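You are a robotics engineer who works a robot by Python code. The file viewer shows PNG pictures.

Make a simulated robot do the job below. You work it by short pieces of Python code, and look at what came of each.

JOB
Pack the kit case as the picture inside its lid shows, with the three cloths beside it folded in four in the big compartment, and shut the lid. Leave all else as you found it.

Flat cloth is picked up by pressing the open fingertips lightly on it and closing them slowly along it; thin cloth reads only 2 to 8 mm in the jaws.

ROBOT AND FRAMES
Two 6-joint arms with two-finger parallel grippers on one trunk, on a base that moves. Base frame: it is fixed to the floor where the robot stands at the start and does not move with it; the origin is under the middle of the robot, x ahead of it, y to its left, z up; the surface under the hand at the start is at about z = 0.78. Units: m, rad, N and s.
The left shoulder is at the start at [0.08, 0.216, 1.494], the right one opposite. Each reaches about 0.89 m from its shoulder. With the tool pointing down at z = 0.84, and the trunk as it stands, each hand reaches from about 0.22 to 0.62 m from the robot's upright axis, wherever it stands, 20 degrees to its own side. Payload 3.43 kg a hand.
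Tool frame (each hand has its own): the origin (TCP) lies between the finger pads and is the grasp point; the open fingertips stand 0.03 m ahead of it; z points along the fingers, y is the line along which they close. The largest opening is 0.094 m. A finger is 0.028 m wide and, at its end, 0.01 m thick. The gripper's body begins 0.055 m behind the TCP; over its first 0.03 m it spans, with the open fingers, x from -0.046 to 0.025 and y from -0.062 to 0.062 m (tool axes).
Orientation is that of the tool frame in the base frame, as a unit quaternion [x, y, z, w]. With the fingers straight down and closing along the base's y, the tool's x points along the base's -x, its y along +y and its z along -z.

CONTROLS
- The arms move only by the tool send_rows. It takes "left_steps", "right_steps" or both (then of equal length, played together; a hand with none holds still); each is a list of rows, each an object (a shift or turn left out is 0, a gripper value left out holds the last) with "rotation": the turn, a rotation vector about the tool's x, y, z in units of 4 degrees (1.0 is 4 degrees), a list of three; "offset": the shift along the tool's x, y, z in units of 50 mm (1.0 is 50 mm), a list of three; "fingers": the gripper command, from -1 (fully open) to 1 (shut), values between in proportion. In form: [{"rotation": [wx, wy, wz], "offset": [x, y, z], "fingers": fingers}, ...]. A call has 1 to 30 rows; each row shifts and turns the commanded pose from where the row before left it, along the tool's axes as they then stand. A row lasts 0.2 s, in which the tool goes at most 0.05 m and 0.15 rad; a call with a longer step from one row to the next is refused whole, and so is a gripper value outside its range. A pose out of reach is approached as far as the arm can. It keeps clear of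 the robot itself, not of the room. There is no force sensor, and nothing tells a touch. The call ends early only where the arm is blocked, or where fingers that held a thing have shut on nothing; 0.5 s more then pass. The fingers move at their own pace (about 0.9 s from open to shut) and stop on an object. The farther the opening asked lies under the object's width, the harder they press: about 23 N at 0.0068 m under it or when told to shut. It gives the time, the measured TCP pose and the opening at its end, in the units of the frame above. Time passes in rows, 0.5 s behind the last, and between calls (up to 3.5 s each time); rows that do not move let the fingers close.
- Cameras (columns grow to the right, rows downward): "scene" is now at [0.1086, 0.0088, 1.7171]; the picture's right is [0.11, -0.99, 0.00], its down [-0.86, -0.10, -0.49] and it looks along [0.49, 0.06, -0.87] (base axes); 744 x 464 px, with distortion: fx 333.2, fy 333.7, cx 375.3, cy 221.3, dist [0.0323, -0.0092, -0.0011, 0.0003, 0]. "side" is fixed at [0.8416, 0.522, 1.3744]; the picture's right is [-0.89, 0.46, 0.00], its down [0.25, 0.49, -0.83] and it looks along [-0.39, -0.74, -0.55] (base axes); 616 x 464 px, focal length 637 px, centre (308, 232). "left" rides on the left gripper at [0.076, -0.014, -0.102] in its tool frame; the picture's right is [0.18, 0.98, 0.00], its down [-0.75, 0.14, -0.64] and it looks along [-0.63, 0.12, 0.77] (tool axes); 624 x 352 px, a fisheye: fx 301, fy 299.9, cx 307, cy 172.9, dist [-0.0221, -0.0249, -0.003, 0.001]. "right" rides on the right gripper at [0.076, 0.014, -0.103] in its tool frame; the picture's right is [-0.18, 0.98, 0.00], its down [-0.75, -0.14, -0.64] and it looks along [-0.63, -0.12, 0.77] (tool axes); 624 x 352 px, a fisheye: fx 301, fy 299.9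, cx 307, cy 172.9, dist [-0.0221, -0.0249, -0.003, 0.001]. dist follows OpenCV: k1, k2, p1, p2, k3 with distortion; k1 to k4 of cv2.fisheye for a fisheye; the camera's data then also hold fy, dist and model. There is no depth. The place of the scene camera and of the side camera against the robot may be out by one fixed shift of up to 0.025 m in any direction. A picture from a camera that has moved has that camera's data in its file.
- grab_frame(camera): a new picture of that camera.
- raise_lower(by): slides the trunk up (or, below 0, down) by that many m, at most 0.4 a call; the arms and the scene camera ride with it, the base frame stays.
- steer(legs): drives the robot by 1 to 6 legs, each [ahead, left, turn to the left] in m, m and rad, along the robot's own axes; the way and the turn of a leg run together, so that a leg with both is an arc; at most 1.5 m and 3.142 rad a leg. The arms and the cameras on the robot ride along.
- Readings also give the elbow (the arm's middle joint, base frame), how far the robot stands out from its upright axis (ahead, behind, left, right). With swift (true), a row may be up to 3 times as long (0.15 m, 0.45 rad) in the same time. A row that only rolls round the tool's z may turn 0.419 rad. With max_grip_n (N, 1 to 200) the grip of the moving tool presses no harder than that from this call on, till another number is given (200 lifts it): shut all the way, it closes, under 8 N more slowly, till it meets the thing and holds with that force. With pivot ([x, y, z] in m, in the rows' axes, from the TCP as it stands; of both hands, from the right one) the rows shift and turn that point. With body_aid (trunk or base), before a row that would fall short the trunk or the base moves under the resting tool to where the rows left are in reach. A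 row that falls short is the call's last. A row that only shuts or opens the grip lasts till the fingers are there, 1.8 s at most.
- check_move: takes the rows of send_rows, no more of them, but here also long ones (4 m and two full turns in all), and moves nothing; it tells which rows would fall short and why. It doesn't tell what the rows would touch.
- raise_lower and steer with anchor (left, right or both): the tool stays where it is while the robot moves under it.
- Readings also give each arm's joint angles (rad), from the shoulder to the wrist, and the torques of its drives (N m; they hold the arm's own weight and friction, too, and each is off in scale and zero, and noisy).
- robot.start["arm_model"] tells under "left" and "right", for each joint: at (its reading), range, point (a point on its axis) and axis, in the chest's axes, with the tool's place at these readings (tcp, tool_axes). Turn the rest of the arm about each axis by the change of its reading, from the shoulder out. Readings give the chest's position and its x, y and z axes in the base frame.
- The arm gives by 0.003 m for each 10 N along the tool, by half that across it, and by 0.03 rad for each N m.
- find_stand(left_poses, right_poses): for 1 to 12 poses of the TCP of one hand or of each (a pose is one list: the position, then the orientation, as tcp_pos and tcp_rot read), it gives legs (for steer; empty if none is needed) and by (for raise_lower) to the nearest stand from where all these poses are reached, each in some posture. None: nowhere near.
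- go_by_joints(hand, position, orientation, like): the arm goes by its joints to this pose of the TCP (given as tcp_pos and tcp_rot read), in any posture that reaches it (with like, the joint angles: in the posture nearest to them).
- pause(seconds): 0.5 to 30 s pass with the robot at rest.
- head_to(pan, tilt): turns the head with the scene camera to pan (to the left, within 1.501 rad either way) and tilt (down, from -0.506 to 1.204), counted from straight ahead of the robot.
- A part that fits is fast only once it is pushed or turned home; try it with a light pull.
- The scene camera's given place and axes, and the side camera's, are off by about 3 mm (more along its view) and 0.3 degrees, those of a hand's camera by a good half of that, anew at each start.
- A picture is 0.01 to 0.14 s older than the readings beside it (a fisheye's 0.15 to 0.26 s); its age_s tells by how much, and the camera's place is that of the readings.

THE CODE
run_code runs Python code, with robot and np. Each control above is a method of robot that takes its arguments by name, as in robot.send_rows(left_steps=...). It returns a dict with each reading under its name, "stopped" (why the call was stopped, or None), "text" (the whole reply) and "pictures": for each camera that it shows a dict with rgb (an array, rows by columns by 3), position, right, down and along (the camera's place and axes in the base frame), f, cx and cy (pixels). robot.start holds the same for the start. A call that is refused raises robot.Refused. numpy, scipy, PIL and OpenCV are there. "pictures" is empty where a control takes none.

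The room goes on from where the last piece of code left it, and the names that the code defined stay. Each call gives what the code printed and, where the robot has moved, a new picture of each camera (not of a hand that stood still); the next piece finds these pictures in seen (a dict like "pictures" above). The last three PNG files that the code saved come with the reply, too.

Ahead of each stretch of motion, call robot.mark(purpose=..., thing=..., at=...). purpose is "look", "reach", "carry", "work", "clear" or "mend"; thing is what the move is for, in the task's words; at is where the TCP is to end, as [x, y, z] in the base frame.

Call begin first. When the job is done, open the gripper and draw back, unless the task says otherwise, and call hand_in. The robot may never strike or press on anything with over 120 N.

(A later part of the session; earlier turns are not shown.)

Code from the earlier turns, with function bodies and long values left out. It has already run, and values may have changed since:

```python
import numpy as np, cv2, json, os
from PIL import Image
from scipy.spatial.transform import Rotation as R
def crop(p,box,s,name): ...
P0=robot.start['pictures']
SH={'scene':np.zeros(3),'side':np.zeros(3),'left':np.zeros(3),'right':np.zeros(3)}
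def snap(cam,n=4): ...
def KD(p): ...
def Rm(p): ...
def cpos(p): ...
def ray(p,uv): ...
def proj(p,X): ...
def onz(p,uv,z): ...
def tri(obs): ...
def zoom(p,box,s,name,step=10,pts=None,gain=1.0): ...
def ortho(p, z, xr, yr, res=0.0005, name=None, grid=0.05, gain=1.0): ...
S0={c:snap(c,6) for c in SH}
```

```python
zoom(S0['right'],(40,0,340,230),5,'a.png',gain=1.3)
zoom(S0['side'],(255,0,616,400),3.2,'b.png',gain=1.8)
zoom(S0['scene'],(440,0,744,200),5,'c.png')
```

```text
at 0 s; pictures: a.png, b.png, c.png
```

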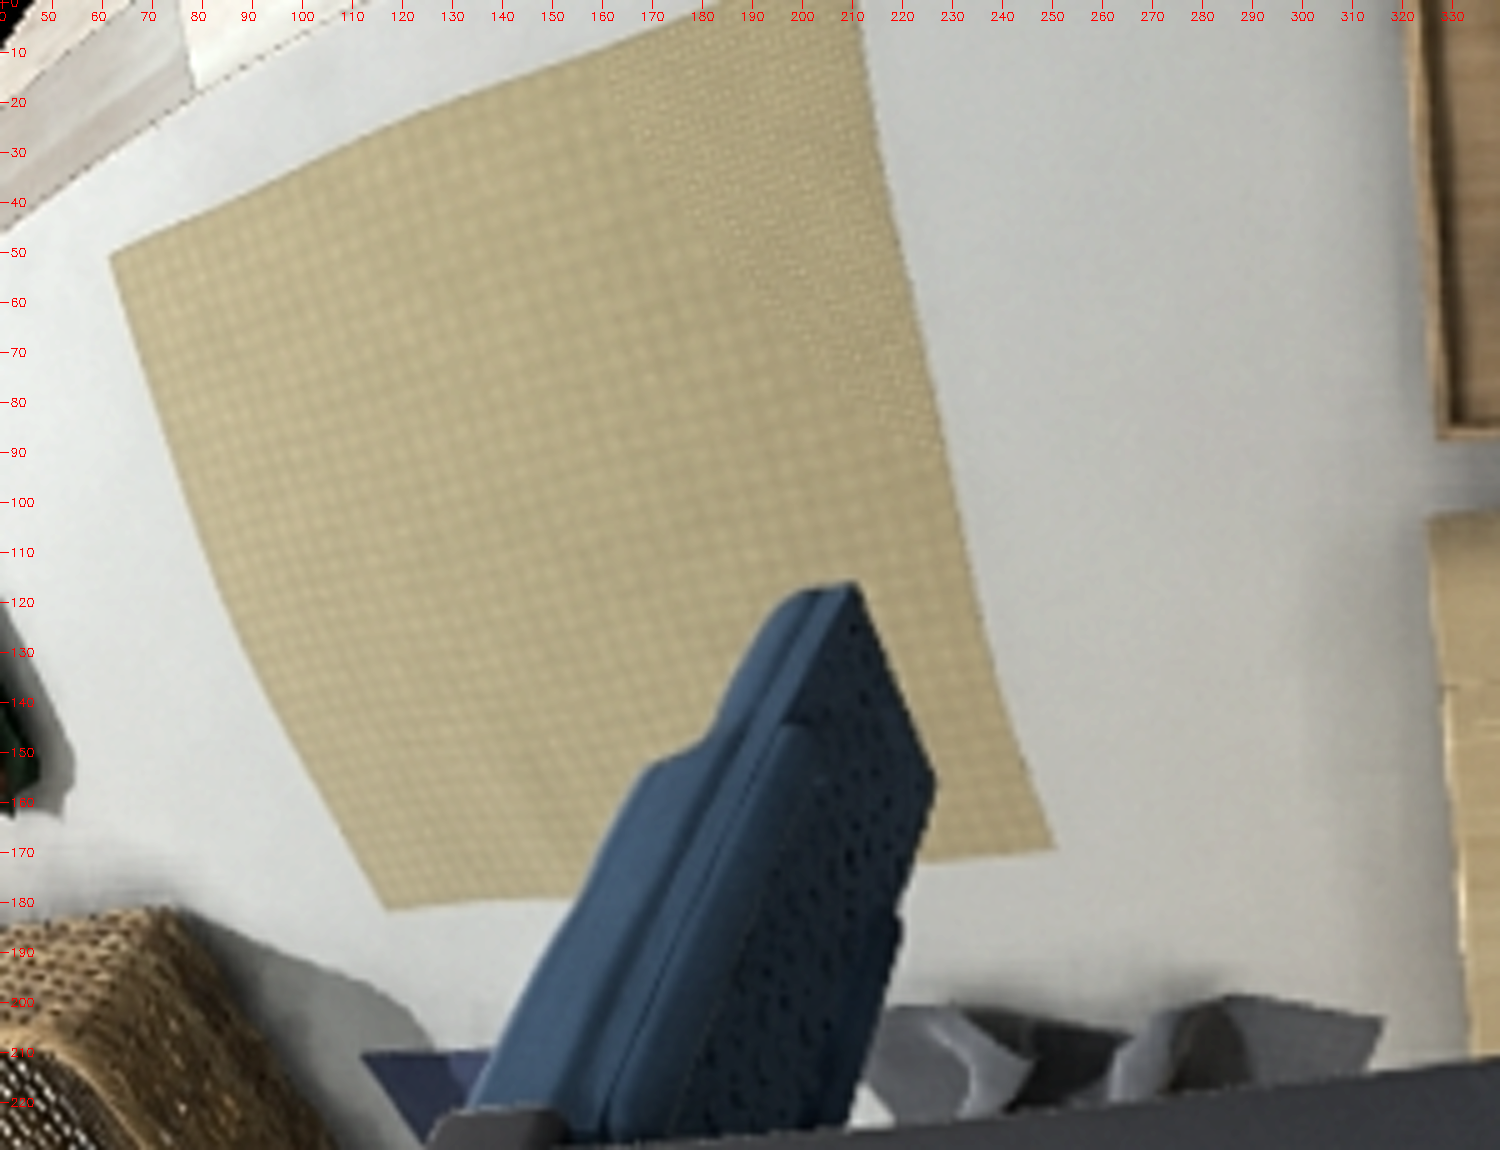

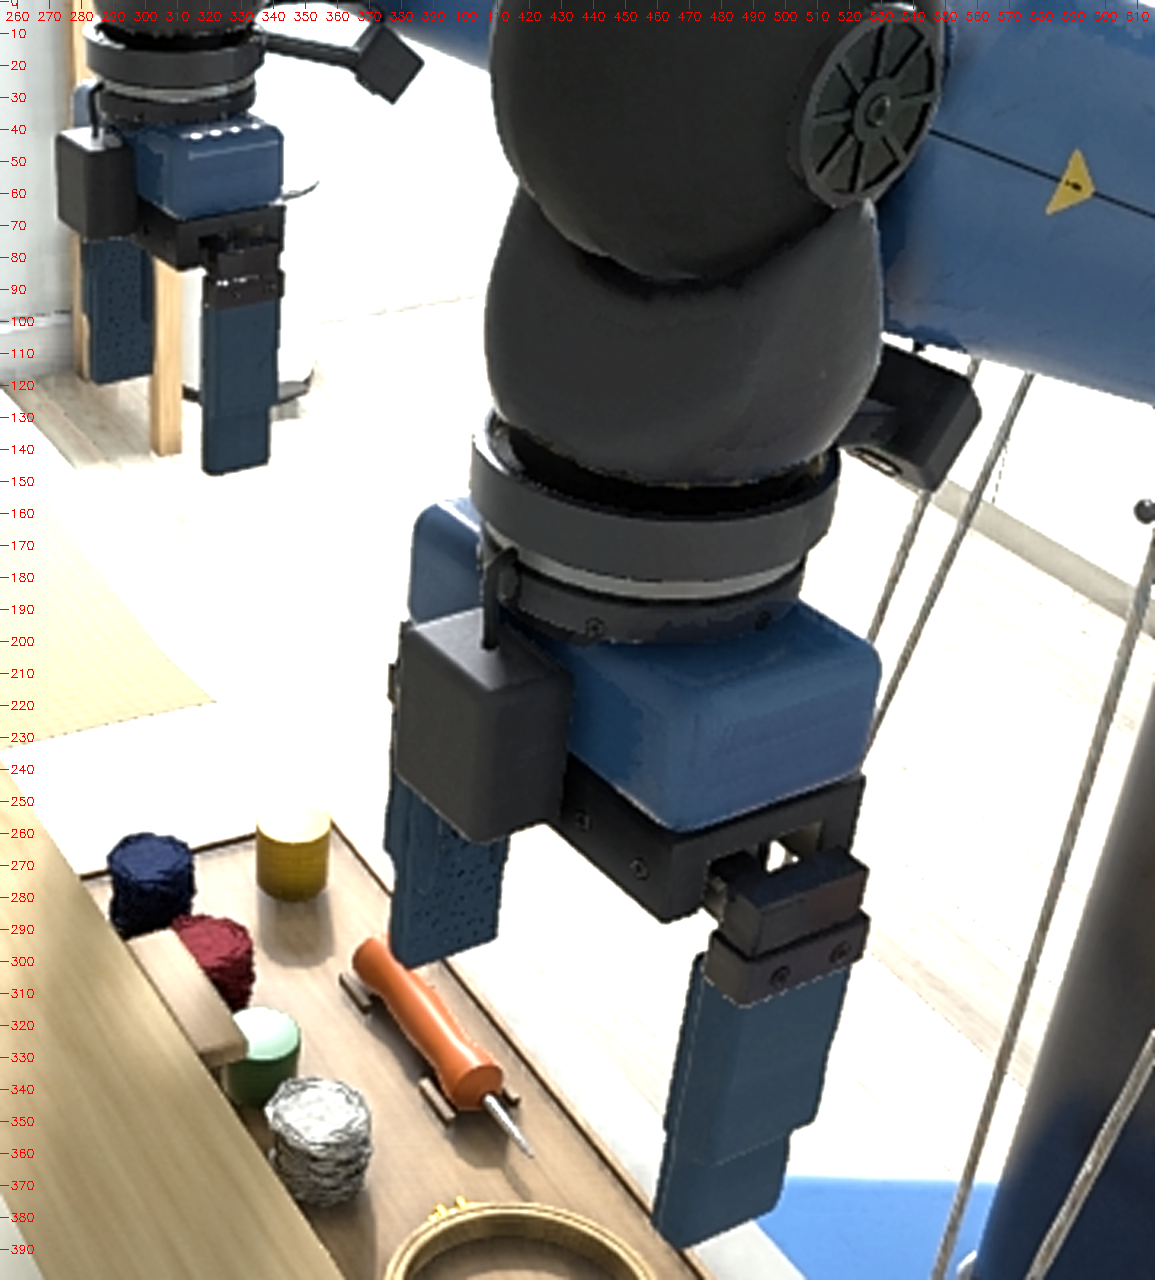

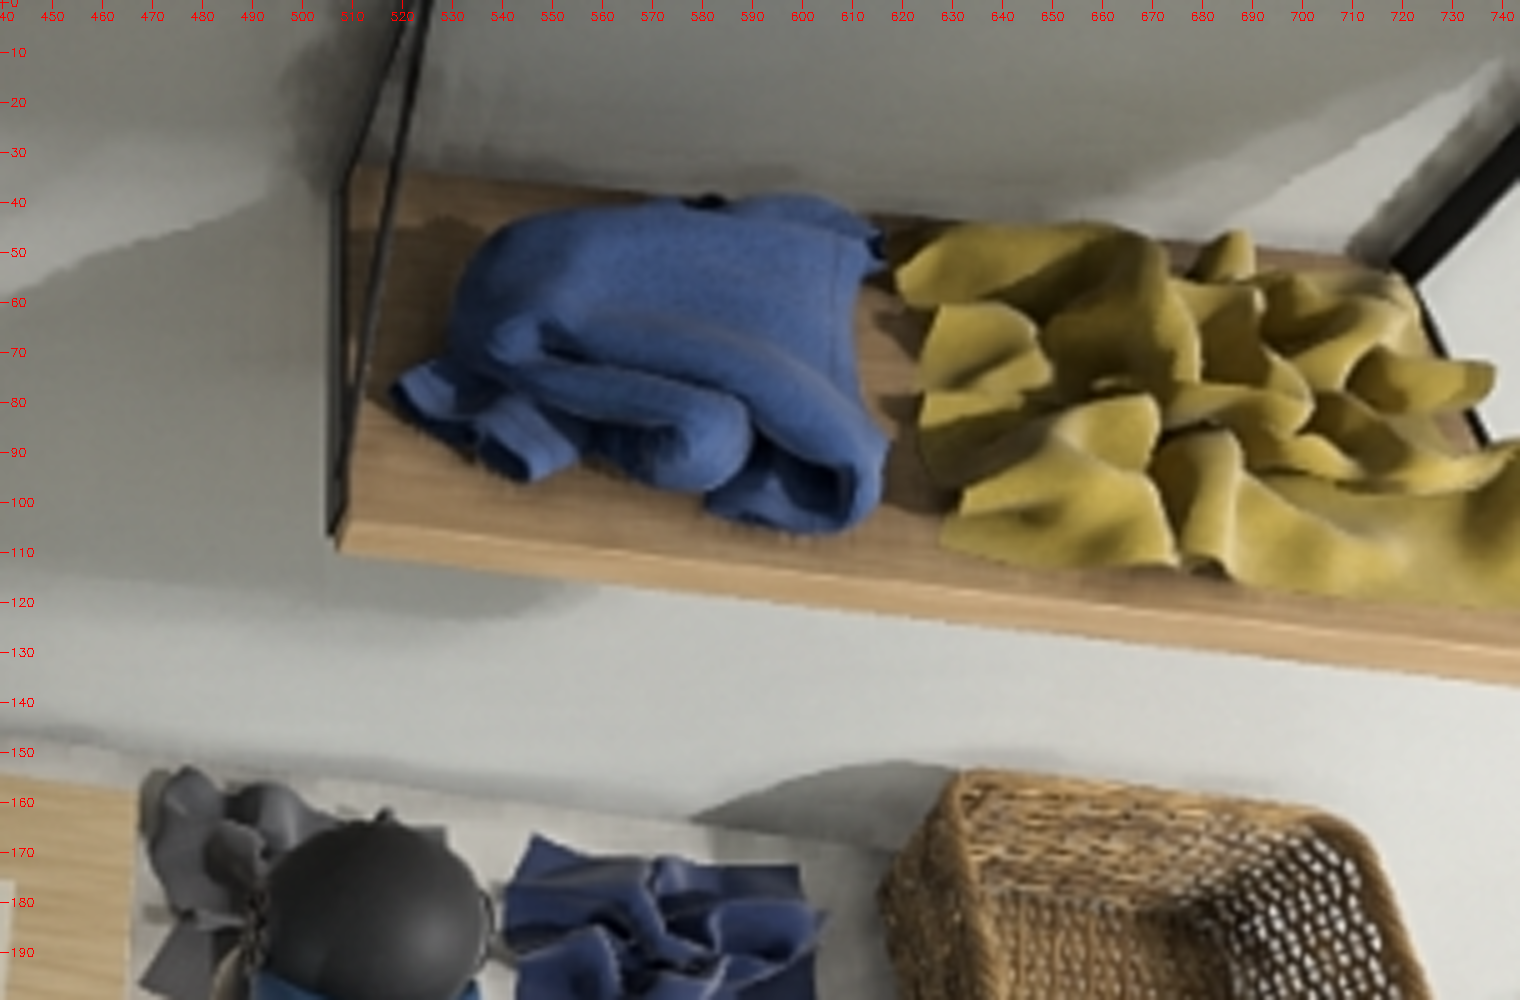

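```python
from scipy.optimize import least_squares
obs={
'lab_fr':dict(scene=(442.5,175.7),side=(130,282.8),left=(51.3,134.8)),
'lab_nr':dict(scene=(440.2,200),side=(201.3,265.3),left=(42.6,84.2)),
'lab_nl':dict(scene=(353.8,187.2),side=(274.8,413.5),right=(547.5,179.5)),
'lab_fl':dict(scene=(360,163.8),side=(182.8,444.6)),
'lid_fr':dict(scene=(467.3,157.7),side=(51.8,269),left=(40,167)),
'lid_nl':dict(scene=(324.5,207.5),right=(588.3,132.5),side=(388,438.7)),
'tray_fl':dict(scene=(331,229),right=(553.8,91.8),left=(273,11)),
'tray_nl':dict(scene=(319,273),right=(565.5,12),side=(508.5,438)),
'tray_fr':dict(scene=(452.8,251),right=(327,87)),
'cl_nr':dict(scene=(596.3,326.2),side=(268.2,154.2),right=(61.3,50.8)),
'cl_fr':dict(scene=(586,237.6),side=(133.7,178.7),right=(116.8,181.5)),
'bl_nr':dict(scene=(605.3,220.2),side=(89.2,171.2),right=(111.7,210.3)),
'gr_nl':dict(scene=(467.3,196.2),right=(316.2,203.3)),
'green':dict(scene=(399.5,249.3),right=(457,63),side=(336.5,322.5)),
'yellow':dict(scene=(437.5,278.7),side=(346.3,256)),
'tip':dict(right=(512,14.5),side=(421,361)),
}
known=[('side',(481,383.5),[0.5882,0.248+0.052,1.0354]),('side',(395,297),[0.5882,0.248-0.052,1.0354]),
('side',(328,146),[0.4645,-0.1873+0.052,1.001]),('side',(292,118),[0.4645,-0.1873-0.052,1.001]),
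('scene',(323.5,181.5),[0.5882,0.248-0.052,1.0354]),('scene',(454.5,246),[0.4645,-0.1873+0.052,1.001])]
cams=['scene','side','left','right']; names=list(obs)
def adj(p,v):
    q=dict(p); M=R.from_rotvec(v[3:]).as_matrix()@Rm(p)
    q['right'],q['down'],q['along']=M; q['position']=np.array(p['position'])+v[:3]; return q
def resid(x):
    C={c:adj(S0[c],x[6*i:6*i+6]) for i,c in enumerate(cams)}; r=[]
    for j,n in enumerate(names):
        X=x[24+3*j:27+3*j]
        for c,uv in obs[n].items(): r+=list((proj(C[c],X)[0]-uv)/0.5)
    for c,uv,X in known: r+=list((proj(C[c],X)[0]-uv)/1.5)
    r+=list(x[0:3]/0.015)+list(x[3:6]/0.004)+list(x[6:9]/0.015)+list(x[9:12]/0.004)
    r+=list(x[12:15]/0.0015)+list(x[15:18]/0.003)+list(x[18:21]/0.0015)+list(x[21:24]/0.003)
    return np.array(r)
x0=np.r_[np.zeros(24),np.concatenate([tri([(S0[c],uv) for c,uv in obs[n].items()])[0] for n in names])]
sol=least_squares(resid,x0); print(sol.cost, np.abs(sol.fun).max())
ADJ={c:sol.x[6*i:6*i+6] for i,c in enumerate(cams)}; print(ADJ)
for j,n in enumerate(names): print(n,sol.x[24+3*j:27+3*j])
```

```text
16.89916475547414 2.283947759524646
{'scene': array([-0.0005,  0.0038, -0.0108,  0.0066, -0.0007, -0.0026]), 'side': array([-0.0064, -0.0042, -0.0118,  0.    , -0.0008, -0.0028]), 'left': array([ 0.0003, -0.0003,  0.0017,  0.0014,  0.0027,  0.0013]), 'right': array([ 0.0007,  0.0004,  0.0009,  0.0013, -0.0041,  0.0008])}
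lab_fr [ 0.7442 -0.1231  0.8864]
lab_nr [ 0.6557 -0.1169  0.8862]
lab_nl [0.6738 0.1397 0.8855]
lab_fl [0.7627 0.1336 0.8861]
lid_fr [ 0.8235 -0.1989  0.8848]
lid_nl [0.5947 0.2137 0.8851]
tray_fl [0.5773 0.2017 0.7897]
tray_nl [0.4314 0.2144 0.7921]
tray_fr [ 0.5463 -0.1751  0.7789]
cl_nr [ 0.3677 -0.5518  0.7829]
cl_fr [ 0.6358 -0.5776  0.7819]
bl_nr [ 0.7045 -0.6474  0.7827]
gr_nl [ 0.7543 -0.2241  0.7763]
green [ 0.5171 -0.0136  0.8151]
yellow [ 0.4379 -0.1239  0.8237]
tip [0.4525 0.0818 0.801 ]
at 0 s; pictures: none, as the robot has not moved
```

```python
# keep corrections in camera-local axes so that they ride along
LOC={}
for c in cams:
    M=Rm(S0[c]); v=ADJ[c]
    LOC[c]=(M@v[:3], R.from_rotvec(v[3:]).as_matrix())
def fix(p,cam):
    q=dict(p); q['cam']=cam; M=Rm(p)
    if cam in('scene','side'): q['position']=np.array(p['position'])+ADJ[cam][:3]
    else: q['position']=np.array(p['position'])+M.T@LOC[cam][0]
    q['right'],q['down'],q['along']=LOC[cam][1]@M
    return q
_snap=snap
def snap(cam,n=4): return fix(_snap(cam,n),cam)
A0={c:fix(S0[c],c) for c in cams}
ortho(A0['scene'],0.781,(0.25,1.05),(-1.1,0.35),0.001,'a.png')
sc,sd,le,ri=[A0[c] for c in cams]
print('tab near-right top',tri([(sc,(403.2,226.5)),(ri,(475.5,116.5)),(sd,(309,290.5)),(le,(85.5,9))]))
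print('tab near-left top',tri([(sc,(379,222.5)),(ri,(521.5,116)),(sd,(330.5,324)),(le,(127,6))]))
print('tab far-left top',tri([(sc,(380.5,216.5)),(ri,(519.5,133)),(sd,(317,329)),(le,(125,24))]))
print('tab far-right top',tri([(sc,(404,220.5)),(ri,(476,134)),(sd,(295,293.5)),(le,(84.5,23.5))]))
print('seam',tri([(ri,(580,125)),(sd,(387,455))]))
print('shelf',tri([(sc,(507.5,110)),(sd,(98,13))]))
print('table back',onz(sc,[(349,134.5),(578,163)],0.78))
print('table front',onz(sc,[(305,285),(455,313),(590,337)],0.78))
zoom(sd,(0,0,200,100),6,'b.png',gain=1.5)
```

```text
tab near-right top (array([ 0.5571, -0.0164,  0.8799]), [array([-0.1,  1. ]), array([1. , 2.1]), array([-1.3,  0.4]), array([-0.1, -0.6])])
tab near-left top (array([0.5618, 0.051 , 0.8817]), [array([0.5, 0.9]), array([0.3, 2.4]), array([1.4, 0.1]), array([0.6, 0.9])])
tab far-left top (array([0.5816, 0.0506, 0.8841]), [array([-0.2,  0.5]), array([0. , 0.4]), array([-0.8, -1.1]), array([0.8, 0.3])])
tab far-right top (array([ 0.576 , -0.016 ,  0.8833]), [array([-0.5,  0.5]), array([0. , 0.5]), array([-1.1, -0. ]), array([-0.6,  0.1])])
seam (array([0.5954, 0.2136, 0.8623]), [array([ 0.4, -0.5]), array([-1.2, -0. ])])
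shelf (array([ 0.7099, -0.2131,  1.181 ]), [array([-0. ,  0.1]), array([-0.2, -0.2])])
table back [[ 0.9805  0.2072  0.78  ]
 [ 0.9312 -0.6069  0.78  ]]
table front [[ 0.3937  0.2478  0.78  ]
 [ 0.3605 -0.1798  0.78  ]
 [ 0.3379 -0.5308  0.78  ]]
at 0 s; pictures: a.png, b.png
```

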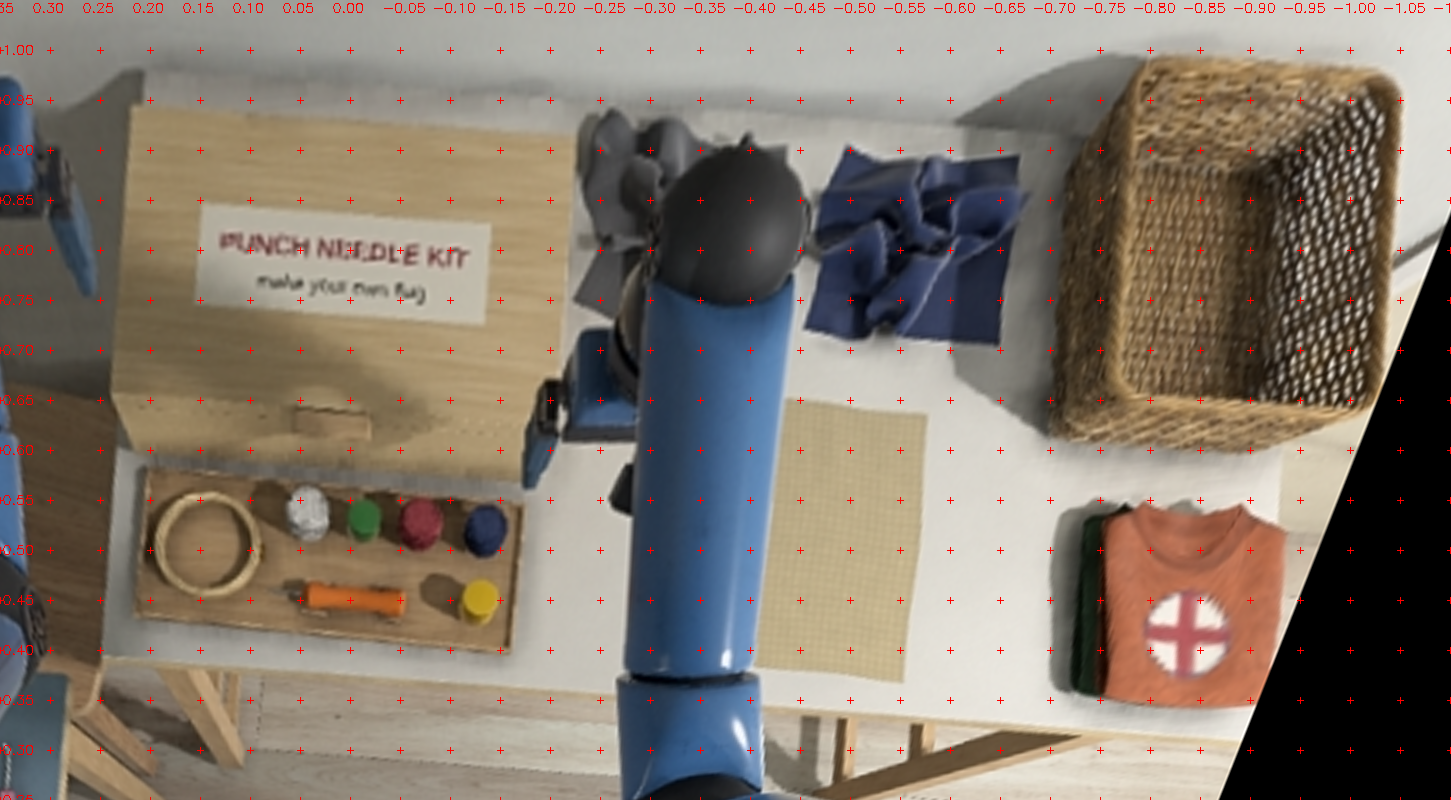

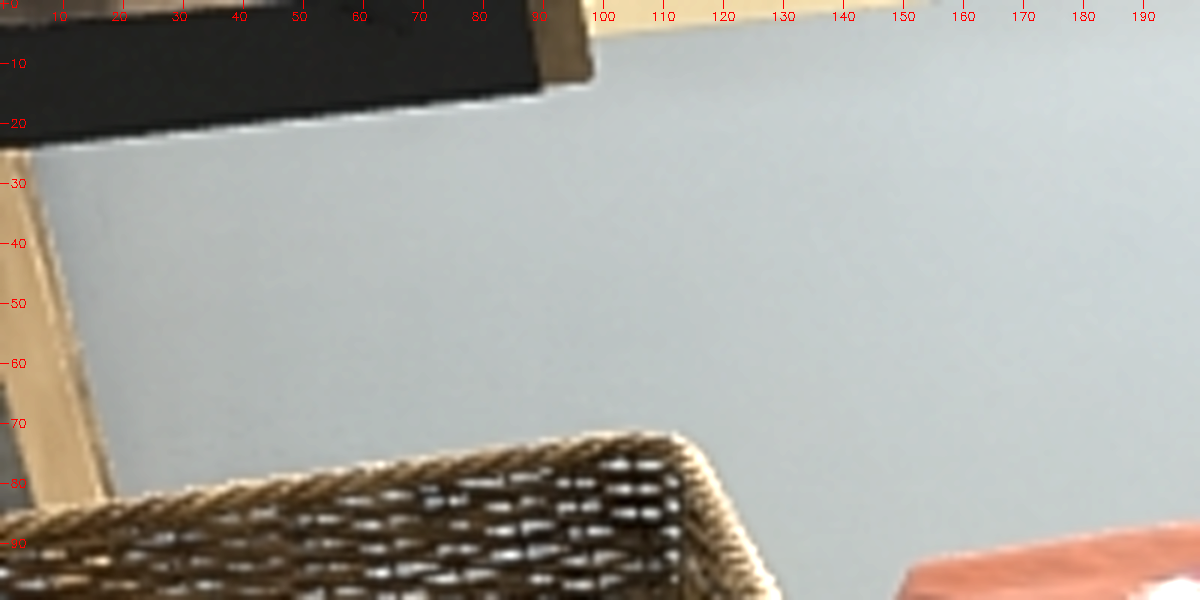

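```python
AM=robot.start['arm_model']
def fk_chest(h,q):
    m=AM[h]; Rr=np.eye(3); t=np.zeros(3); pts=[]
    for i in range(7):
        p=np.array(m['point'][i]); pts.append(Rr@p+t)
        a=np.array(m['axis'][i])
        if np.linalg.norm(a)<.5: continue
        Ri=R.from_rotvec(a/np.linalg.norm(a)*(q[i]-m['at'][i])).as_matrix()
        t=Rr@(p-Ri@p)+t; Rr=Rr@Ri
    return Rr@np.array(m['tcp'])+t, Rr@np.array(m['tool_axes']).T, pts
def Rz(a): return R.from_rotvec([0,0,a]).as_matrix()
def ik(h,pos,Rt,stand,q0=None):
    # stand = x,y,heading,chest z
    Rc=Rz(stand[2]); c=np.array([stand[0],stand[1],stand[3]])
    p=Rc.T@(np.array(pos)-c); Rl=Rc.T@Rt; m=AM[h]; idx=[0,1,3,4,5,6]
    lo=np.array([m['range'][i][0] for i in idx]); hi=np.array([m['range'][i][1] for i in idx])
    q0=np.array(m['at'] if q0 is None else q0,float)
    def f(x):
        q=np.zeros(7); q[idx]=x; P,Q,_=fk_chest(h,q)
        return np.r_[P-p,0.2*R.from_matrix(Q@Rl.T).as_rotvec()]
    s=least_squares(f,np.clip(q0[idx],lo+1e-4,hi-1e-4),bounds=(lo,hi),max_nfev=60)
    q=np.zeros(7); q[idx]=s.x; pts=fk_chest(h,q)[2]
    return q,np.linalg.norm(s.fun),Rc@pts[3]+c,Rc@pts[5]+c
DOWN=np.diag([-1.,1,-1])
def ori(yaw=0,tilt=0,head=None):
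    # fingers down, hand turned by yaw (deg); then the fingertips swung by tilt (deg) toward the heading 'head' (default: yaw)
    hd=np.radians(yaw if head is None else head)
    ax=np.array([np.sin(hd),-np.cos(hd),0])
    return R.from_rotvec(ax*np.radians(tilt)).as_matrix()@Rz(np.radians(yaw))@DOWN
def pose(p,M): return list(map(float,p))+list(map(float,R.from_matrix(M).as_quat()))
print(ori(0,45)[:,2])
for P in ([0.8,0.0,0.82],[0.9,0,0.82],[0.9,-0.3,0.82],[0.95,-0.4,0.82]):
    r=robot.find_stand(left_poses=[pose(P,ori())]); print(P,r['text'])
for P in ([0.85,-0.5,0.81],[0.92,-0.5,0.81],[1.0,-0.5,0.81]):
    r=robot.find_stand(right_poses=[pose(P,ori())]); print(P,r['text'])
print('hinge',[onz(sd,[(58,312),(61,331)],z) for z in (0.862,)])
for z in (0.1,0.2,0.3): print(z,onz(sd,[(497,366.5),(553,367),(551,400)],z))
print('leg',[onz(sc,(346,328),z) for z in (0,)],onz(sc,(330,293),0.74), onz(sc,(572,372),0))
zoom(sc,(260,260,700,400),3.5,'a.png',step=20)
zoom(sd,(470,200,616,464),4.5,'b.png',gain=1.6)
```

```text
[ 0.7071  0.     -0.7071]
[0.8, 0.0, 0.82] legs: [[0.225, -0.075, 0.0], [0.0, 0.0, -0.262]]
by: -0.2
[0.9, 0, 0.82] legs: [[0.225, -0.075, 0.0], [0.0, 0.0, -0.262]]
by: -0.3
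[0.9, -0.3, 0.82] legs: [[0.225, -0.15, 0.0], [0.0, 0.0, -1.571]]
by: -0.2
[0.95, -0.4, 0.82] legs: [[0.225, -0.225, 0.0], [0.0, 0.0, -1.571]]
by: -0.2
[0.85, -0.5, 0.81] legs: [[0.225, -0.225, 0.0]]
by: -0.3
[0.92, -0.5, 0.81] legs: [[0.225, -0.15, 0.0]]
by: -0.4
[1.0, -0.5, 0.81] legs: None
by: None
hinge [array([[ 0.8306, -0.1399,  0.862 ],
       [ 0.8333, -0.1035,  0.862 ]])]
0.1 [[-0.1962 -0.3494  0.1   ]
 [-0.3297 -0.2771  0.1   ]
 [-0.2382 -0.1937  0.1   ]]
0.2 [[-0.1146 -0.2807  0.2   ]
 [-0.2374 -0.2142  0.2   ]
 [-0.1532 -0.1374  0.2   ]]
0.3 [[-0.0329 -0.212   0.3   ]
 [-0.1452 -0.1512  0.3   ]
 [-0.0682 -0.081   0.3   ]]
leg [array([0.4394, 0.1965, 0.    ])] [0.3899 0.1792 0.74  ] [ 0.3624 -0.8744  0.    ]
at 0 s; pictures: scene, side, a.png, b.png
```

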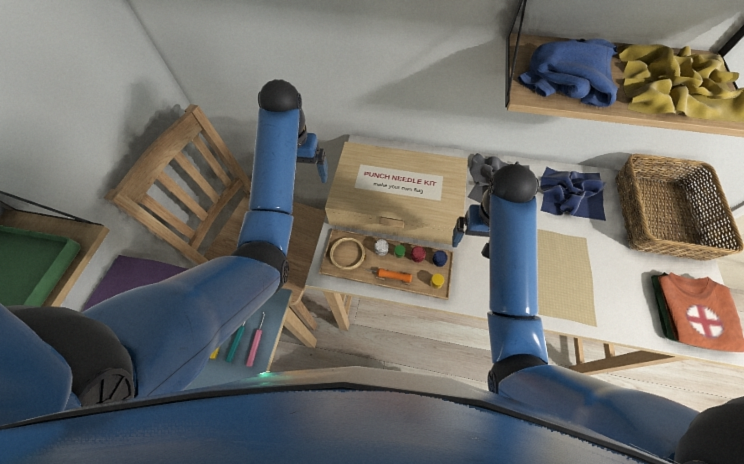

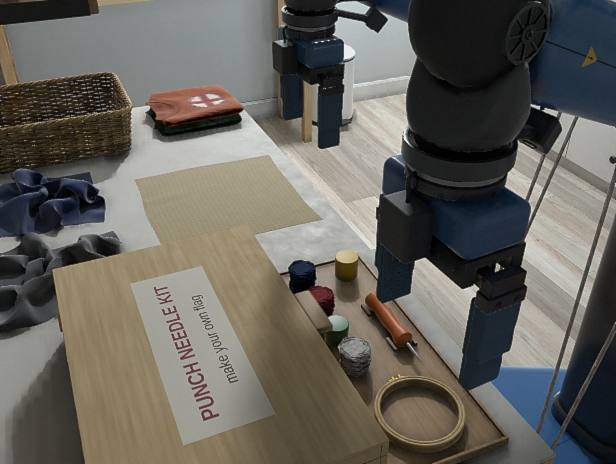

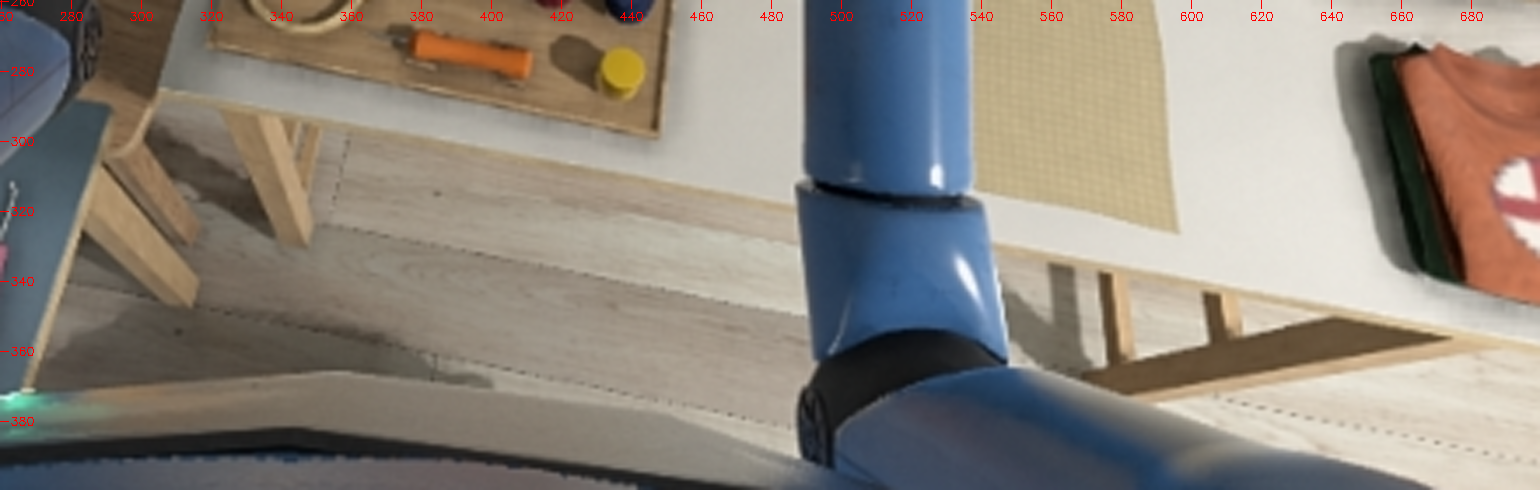

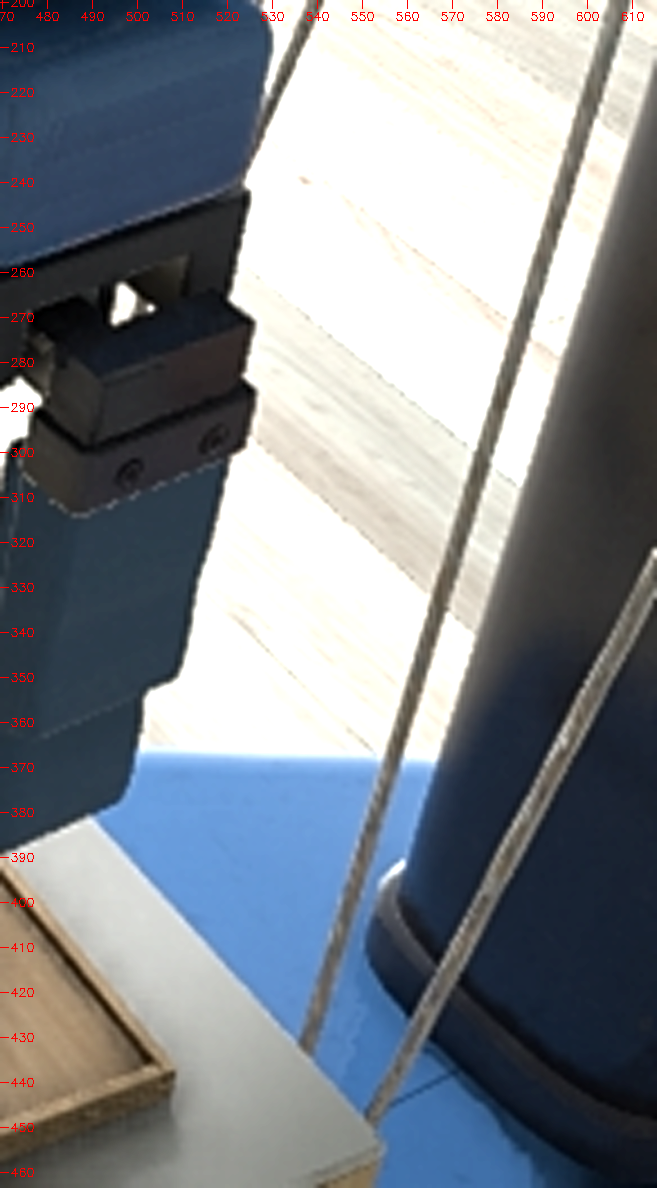

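```python
from scipy.spatial.transform import Slerp
LAST=robot.start
def upd(r):
    global LAST
    if 'left_tcp_pos' in r: LAST=r
    return r
def cur(h): return np.array(LAST[h+'_tcp_pos']),R.from_quat(LAST[h+'_tcp_rot']).as_matrix()
def stand(): return list(LAST['robot x, y, heading'])+[LAST['chest position'][2]]
def gv(gap): return float(np.clip(1-2*gap/0.094,-1,1))
def ang(A,B): return np.linalg.norm(R.from_matrix(A.T@B).as_rotvec())
def slerp(A,B,t): return A@R.from_rotvec(t*R.from_matrix(A.T@B).as_rotvec()).as_matrix()
def seg(a,b,gap=None,v=0.045,w=0.13,n=None,via=None,ease=False):
    # a,b=(p,M); via: bezier control points; gives list of (p,M,gap)
    C=np.array([a[0]]+(list(via) if via is not None else [])+[b[0]],float)
    from math import comb
    t=np.linspace(0,1,200); k=len(C)-1
    B=sum(comb(k,i)*((1-t)**(k-i)*t**i)[:,None]*C[i] for i in range(k+1))
    s=np.r_[0,np.cumsum(np.linalg.norm(np.diff(B,axis=0),axis=1))]; L=s[-1]
    if n is None: n=max(1,int(np.ceil(max(L/v,ang(a[1],b[1])/w)*(1.3 if ease else 1)-1e-6)))
    out=[]
    for i in range(1,n+1):
        u=i/n
        if ease: u=0.5*u+0.5*(0.5-0.5*np.cos(np.pi*u))
        p=np.array([np.interp(u*L,s,B[:,j]) for j in range(3)]) if L>1e-6 else C[-1]
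        out.append((p,slerp(a[1],b[1],u),gap))
    return out
def hold(a,n=1,gap=None): return [(np.array(a[0]),a[1],gap)]*n
def torows(a,path):
    p,M=a[0],a[1]; rows=[]
    for q,N,g in path:
        row={'offset':[float(x) for x in M.T@(q-p)/0.05],'rotation':[float(x) for x in R.from_matrix(M.T@N).as_rotvec()/np.radians(4)]}
        if g is not None: row['fingers']=gv(g)
        rows.append(row); p,M=q,N
    return rows
CMD={}
def at(h): return CMD.get(h) or cur(h)
def status(r=None):
    r=r or LAST
    for h in('left','right'):
        p,M=cur(h); s='%s p=%s gap=%.4f q=%s tq=%s'%(h,p,r[h+'_finger_gap'],r[h+'_joint angles'],r[h+'_joint torques'])
        if h in CMD: s+=' err=%s %.3f'%(p-CMD[h][0],ang(M,CMD[h][1]))
        print(s)
    print('stand',stand(),'t',r['time_s'],'stopped',r['stopped'])
def run(left=None,right=None,quiet=False,**kw):
    P={h:list(x) for h,x in(('left',left),('right',right)) if x}
    n=max(len(x) for x in P.values())
    for h in P: P[h]+=hold(P[h][-1],n-len(P[h]))
    nch=int(np.ceil(n/30)); sz=int(np.ceil(n/nch))
    for i in range(0,n,sz):
        args={h+'_steps':torows(at(h),P[h][i:i+sz]) for h in P}
        r=upd(robot.send_rows(**args,**kw))
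        for h in P: CMD[h]=P[h][min(i+sz,n)-1][:2]
        if r['stopped']:
            print('STOPPED',r['text']); CMD.clear(); status(); raise RuntimeError('stopped')
    if not quiet: status()
    return r
def check(h,path,st=None,q0=None,every=1,verbose=False):
    st=st or stand(); q=np.array(LAST[h+'_joint angles'] if q0 is None else q0); worst=0; Q=[];E=[];W=[]
    for p,M,g in path[::every]+path[-1:]:
        q,e,el,wr=ik(h,p,M,st,q); worst=max(worst,e); Q.append(q);E.append(el);W.append(wr)
        if verbose or e>1e-3: print('  ',p,'e=%.4f'%e,q.round(2),'elbow',el.round(2),'wrist',wr.round(2))
    Q=np.array(Q); print(h,'rows',len(path),'worst %.4f'%worst,'qmin',Q.min(0).round(2),'qmax',Q.max(0).round(2),'elbow zmin %.2f'%np.array(E)[:,2].min(),'max dq %.2f'%(np.abs(np.diff(Q,axis=0)).max() if len(Q)>1 else 0))
    return q
YAW=-4.0; CC=np.array([0.709,0.0083,0]); U=Rz(np.radians(YAW))[:,0]; V=Rz(np.radians(YAW))[:,1]; Z=np.array([0,0,1.])
def cw(u,v,z): return CC+u*U+v*V+z*Z
def wc(p): d=np.array(p)-CC; return np.array([d@U,d@V,d[2]])
HU,HZ=0.130,0.862
def lidpose(th,phi,tu=-0.143,tz=0.878,tv=0.0,d=0.025):
    a=np.radians(th); du,dz=tu-HU,tz-HZ
    P=cw(HU+du*np.cos(a)+dz*np.sin(a),tv,HZ-du*np.sin(a)+dz*np.cos(a)); M=ori(YAW,90-phi)
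    return P-d*M[:,2],M
print([wc(x) for x in([0.5571,-0.0164,0.88],[0.5618,0.051,0.88],[0.5816,0.0506,0.884],[0.576,-0.016,0.883],[0.8235,-0.1989,0.885],[0.5947,0.2137,0.885])])
ST=[0.14,-0.22,np.radians(-4),1.33]
arc=[lidpose(t,30+0.35*t)+(None,) for t in np.arange(0,111,10)]
check('left',arc,ST,verbose=True)
check('right',[(np.array([0.44,-0.66,0.93]),ori(-20,15),None)],ST,verbose=True)
```

```text
[array([-0.1498, -0.0352,  0.88  ]), array([-0.1498,  0.0323,  0.88  ]), array([-0.13  ,  0.0333,  0.884 ]), array([-0.131 , -0.0335,  0.883 ]), array([ 0.1287, -0.1987,  0.885 ]), array([-0.1283,  0.1969,  0.885 ])]
   [0.5448 0.0198 0.8905] e=0.0000 [ 0.38 -0.62  0.    2.24  0.53 -0.68 -0.63] elbow [ 0.06 -0.07  1.01] wrist [0.37 0.03 0.99]
   [0.5525 0.0192 0.939 ] e=0.0000 [ 0.34 -0.57  0.    2.4   0.36 -0.91 -0.43] elbow [ 0.08 -0.05  1.  ] wrist [0.38 0.03 1.05]
   [0.5683 0.0181 0.9855] e=0.0000 [ 0.3  -0.44  0.    2.52  0.26 -1.19 -0.28] elbow [ 0.12 -0.04  0.99] wrist [0.4  0.03 1.11]
   [0.5919 0.0165 1.0286] e=0.0019 [ 0.26 -0.24  0.    2.57  0.2  -1.48 -0.19] elbow [ 0.19 -0.02  0.97] wrist [0.44 0.03 1.16]
   [0.6224 0.0144 1.0671] e=0.0000 [ 0.21 -0.01  0.    2.55  0.16 -1.75 -0.12] elbow [ 0.27 -0.01  0.97] wrist [0.48 0.02 1.21]
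   [0.659  0.0118 1.0998] e=0.0000 [ 0.18  0.21  0.    2.46  0.13 -1.94 -0.09] elbow [0.35 0.   0.98] wrist [0.52 0.02 1.25]
   [0.7006 0.0089 1.1259] e=0.0052 [ 0.15  0.38  0.    2.33  0.11 -2.01 -0.07] elbow [0.4  0.   1.01] wrist [0.57 0.02 1.28]
   [0.7461 0.0057 1.1444] e=0.0112 [ 0.13  0.52  0.    2.15  0.09 -2.01 -0.07] elbow [0.45 0.   1.03] wrist [0.62 0.01 1.3 ]
   [0.7939 0.0024 1.1548] e=0.0086 [ 0.12  0.67  0.    1.93  0.07 -2.01 -0.07] elbow [0.49 0.   1.07] wrist [0.68 0.01 1.32]
   [ 0.8427 -0.0011  1.157 ] e=0.0000 [ 0.1   0.81  0.    1.68  0.05 -1.99 -0.07] elbow [ 0.52 -0.    1.11] wrist [0.75 0.01 1.34]
   [ 0.8912 -0.0044  1.1507] e=0.0000 [ 0.09  0.94  0.    1.39  0.04 -1.89 -0.07] elbow [ 0.55 -0.    1.15] wrist [0.8  0.   1.34]
   [ 0.9377 -0.0077  1.1363] e=0.0000 [ 0.08  1.08  0.    1.03  0.03 -1.74 -0.07] elbow [ 0.57 -0.01  1.19] wrist [ 0.86 -0.    1.33]
   [ 0.9377 -0.0077  1.1363] e=0.0000 [ 0.08  1.08  0.    1.03  0.03 -1.74 -0.07] elbow [ 0.57 -0.01  1.19] wrist [ 0.86 -0.    1.33]
left rows 12 worst 0.0112 qmin [ 0.08 -0.62  0.    1.03  0.03 -2.01 -0.63] qmax [ 0.38  1.08  0.    2.57  0.53 -0.68 -0.07] elbow zmin 0.97 max dq 0.36
   [ 0.44 -0.66  0.93] e=0.0000 [ 0.76 -0.11  0.    2.33  0.13 -1.98 -0.41] elbow [ 0.2  -0.44  0.97] wrist [ 0.39 -0.64  1.13]
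   [ 0.44 -0.66  0.93] e=0.0000 [ 0.76 -0.11  0.    2.33  0.13 -1.98 -0.41] elbow [ 0.2  -0.44  0.97] wrist [ 0.39 -0.64  1.13]
right rows 1 worst 0.0000 qmin [ 0.76 -0.11  0.    2.33  0.13 -1.98 -0.41] qmax [ 0.76 -0.11  0.    2.33  0.13 -1.98 -0.41] elbow zmin 0.97 max dq 0.00
at 0 s; pictures: none, as the robot has not moved
```

```python
ST=[0.14,-0.22,np.radians(-4),1.4936]
check('left',arc,ST)
def rel(pM,new,old):
    Rn,Ro=Rz(new[2]),Rz(old[2]); d=np.array(pM[0])-[new[0],new[1],new[3]]
    return Ro@Rn.T@d+[old[0],old[1],old[3]],Ro@Rn.T@pM[1]
g0=lidpose(0,30)
pre=(g0[0]-0.06*g0[1][:,2]+[0,0,0.01],g0[1])
park=(np.array([0.44,-0.65,1.07]),ori(-20,12))
pl=seg(at('left'),rel(pre,ST,stand()),ease=True); pr=seg(at('right'),rel(park,ST,stand()),n=len(pl),ease=True)
check('left',pl); check('right',pr)
print(robot.check_move(left_steps=torows(at('left'),pl),right_steps=torows(at('right'),pr))['text'])
```

```text
left rows 12 worst 0.0000 qmin [ 0.08 -0.52  0.    0.85  0.03 -1.64 -1.36] qmax [ 0.38  0.91  0.    2.21  1.18 -0.35 -0.08] elbow zmin 1.13 max dq 0.55
left rows 11 worst 0.0000 qmin [ 0.07 -0.65  0.    1.57  0.   -1.91 -1.43] qmax [ 0.59  0.4   0.    2.04  1.17 -0.52 -0.07] elbow zmin 1.13 max dq 0.38
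right rows 11 worst 0.0000 qmin [-0.05 -0.13  0.    1.91 -0.01 -2.   -0.39] qmax [ 0.71  0.1   0.    2.28  0.09 -1.95  0.07] elbow zmin 1.13 max dq 0.10
left hand would fall short: row 9, 10, 11 (row 9: the arm would meet the robot's body; short by 0.019 m and 0.07 rad; no clear posture reaches the last pose from here; it does with the base 0.1 m ahead and 0.0 to the left; it does with the tool turned by [0.087, 0.192, 0.157] rad about the base axes; with body_aid the robot looks for a place from which the rows are in reach)
at 0 s; pictures: scene, side
```

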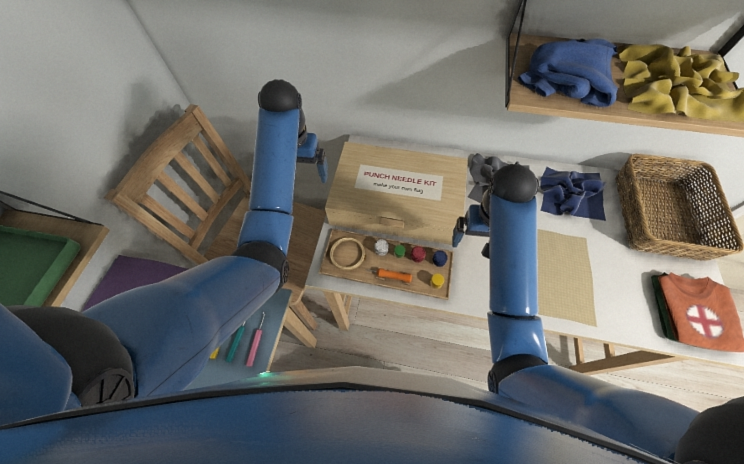

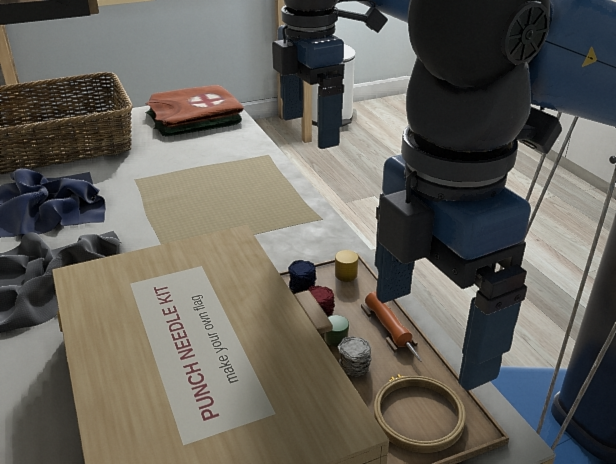

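```python
ST=[0.13,-0.18,np.radians(-4),1.4936]
PHI=lambda t:40+0.24*t
arc=[lidpose(t,PHI(t))+(None,) for t in np.arange(0,111,5)]
check('left',arc,ST)
g0=lidpose(0,PHI(0))
pre=(g0[0]-0.05*g0[1][:,2]+[0,0,0.005],g0[1])
park=(np.array([0.44,-0.63,1.07]),ori(-20,12))
pl=seg(at('left'),rel(pre,ST,stand()),ease=True); pr=seg(at('right'),rel(park,ST,stand()),n=len(pl),ease=True)
check('left',pl); check('right',pr)
print(robot.check_move(left_steps=torows(at('left'),pl),right_steps=torows(at('right'),pr))['text'])
tst=[pl[-1]]+[rel(a,ST,stand())+(None,) for a in arc]
print(robot.check_move(left_steps=torows(at('left'),tst))['text'])
```

```text
left rows 23 worst 0.0000 qmin [ 0.02 -0.47  0.    0.82  0.01 -1.65 -0.18] qmax [ 0.08  0.93  0.    2.19  0.15 -0.41 -0.02] elbow zmin 1.13 max dq 0.23
left rows 9 worst 0.0000 qmin [ 0.07 -0.59  0.    1.57  0.   -1.9  -0.21] qmax [ 0.1   0.39  0.    2.02  0.17 -0.47 -0.06] elbow zmin 1.13 max dq 0.25
right rows 9 worst 0.0000 qmin [-0.04 -0.09  0.    1.92 -0.01 -2.   -0.41] qmax [ 0.74  0.09  0.    2.22  0.1  -1.95  0.06] elbow zmin 1.13 max dq 0.12
every row is in reach
every row is in reach
at 0 s; pictures: scene, side
```

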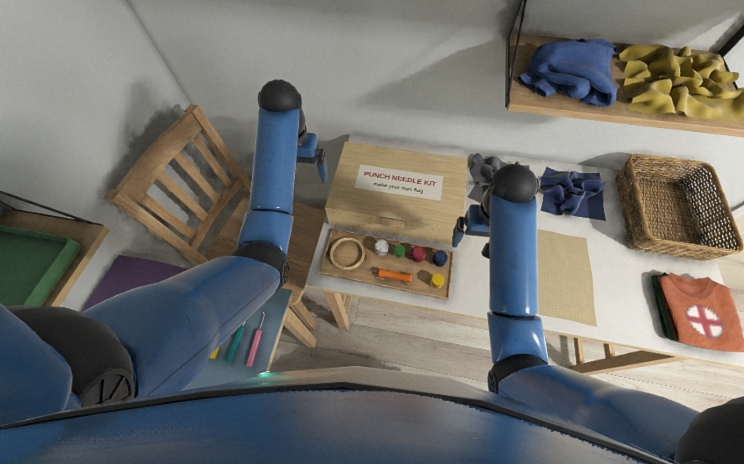

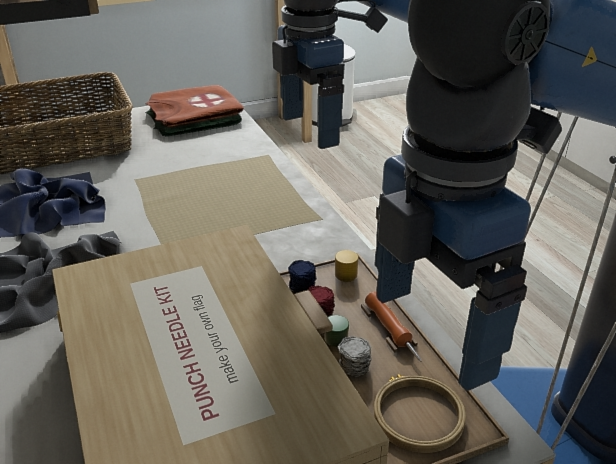

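```python
def mark(purpose,thing,p): robot.mark(purpose=purpose,thing=thing,at=[float(x) for x in p])
def drive(x,y,hd,anchor=None):
    s=stand(); dth=hd-s[2]; d=Rz(s[2]).T@np.array([x-s[0],y-s[1],0])
    if abs(dth)>1e-4: d=Rz(dth/2).T@d*(dth/2)/np.sin(dth/2)
    kw={'anchor':anchor} if anchor else {}
    r=upd(robot.steer(legs=[[float(d[0]),float(d[1]),float(dth)]],**kw)); CMD.clear(); status(); return r
def trunk(by,anchor=None):
    kw={'anchor':anchor} if anchor else {}
    r=upd(robot.raise_lower(by=float(by),**kw)); CMD.clear(); status(); return r
mark('reach','tab of the lid',pre[0])
run(left=pl,right=pr)
r=drive(*ST[:3]); print(r['text'])
L1=snap('left'); S1=snap('scene'); R1=snap('right'); D1=snap('side')
tabc=[cw(u,v,z) for u in(-0.150,-0.129) for v in(-0.034,0.034) for z in(0.872,0.884)]
zoom(L1,(120,0,500,260),4,'a.png',pts=proj(L1,tabc),step=20)
ortho(S1,0.781,(0.3,1.0),(-0.8,0.3),0.00075,'b.png')
```

```text
left p=[0.3654 0.2257 0.9316] gap=0.0940 q=[0.082, -0.592, 0.0, 1.932, 0.14, -0.476, -0.178] tq=[0.52, 0.63, 0.31, 10.67, 0.16, 1.03, -0.1] err=[ 0.     -0.0007  0.0004] 0.004
right p=[ 0.3403 -0.4299  1.0698] gap=0.0940 q=[0.745, -0.068, 0.0, 2.211, 0.103, -1.958, -0.421] tq=[0.22, 7.42, 0.85, 4.28, 0.02, 0.3, -0.12] err=[-0.0004 -0.0008 -0.0002] 0.005
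stand [0.0009, -0.0011, -0.002, 1.4936] t 2.3 stopped None
left p=[0.5065 0.0185 0.9314] gap=0.0940 q=[0.089, -0.593, 0.0, 1.932, 0.161, -0.475, -0.201] tq=[0.65, 0.18, 0.46, 10.69, 0.13, 1.04, -0.06]
right p=[ 0.4372 -0.634   1.0681] gap=0.0940 q=[0.744, -0.07, 0.0, 2.213, 0.099, -1.957, -0.419] tq=[0.77, 7.25, 0.75, 4.03, 0.19, 0.11, -0.14]
stand [0.1264, -0.1773, -0.068, 1.4936] t 4.5 stopped None
time_s: 4.5
left_tcp_pos: [0.5065, 0.0185, 0.9314]
left_tcp_rot: [0.032, 0.906, -0.016, 0.422]
left_finger_gap: 0.094
left_joint angles: [0.089, -0.593, 0.0, 1.932, 0.161, -0.475, -0.201]
left_joint torques: [0.65, 0.18, 0.46, 10.69, 0.13, 1.04, -0.06]
left_elbow: [0.048, 0.026, 1.173]
right_tcp_pos: [0.4372, -0.634, 1.0681]
right_tcp_rot: [0.172, 0.98, -0.017, 0.101]
right_finger_gap: 0.094
right_joint angles: [0.744, -0.07, 0.0, 2.213, 0.099, -1.957, -0.419]
right_joint torques: [0.77, 7.25, 0.75, 4.03, 0.19, 0.11, -0.14]
right_elbow: [0.199, -0.409, 1.13]
trunk travel left (down, up): [-0.825, 0.015]
robot x, y, heading: [0.1264, -0.1773, -0.068]
stands out: [0.4, 0.41, 0.35, 0.5]
chest position: [0.1277, -0.1834, 1.4936]
chest axes: [[0.9976, -0.0687, -0.0015], [0.0687, 0.9976, 0.0022], [0.0014, -0.0023, 1.0]]
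head pan, tilt: [0.112, 1.054]
at 5 s; pictures: scene, right, left, side, a.png, b.png
```

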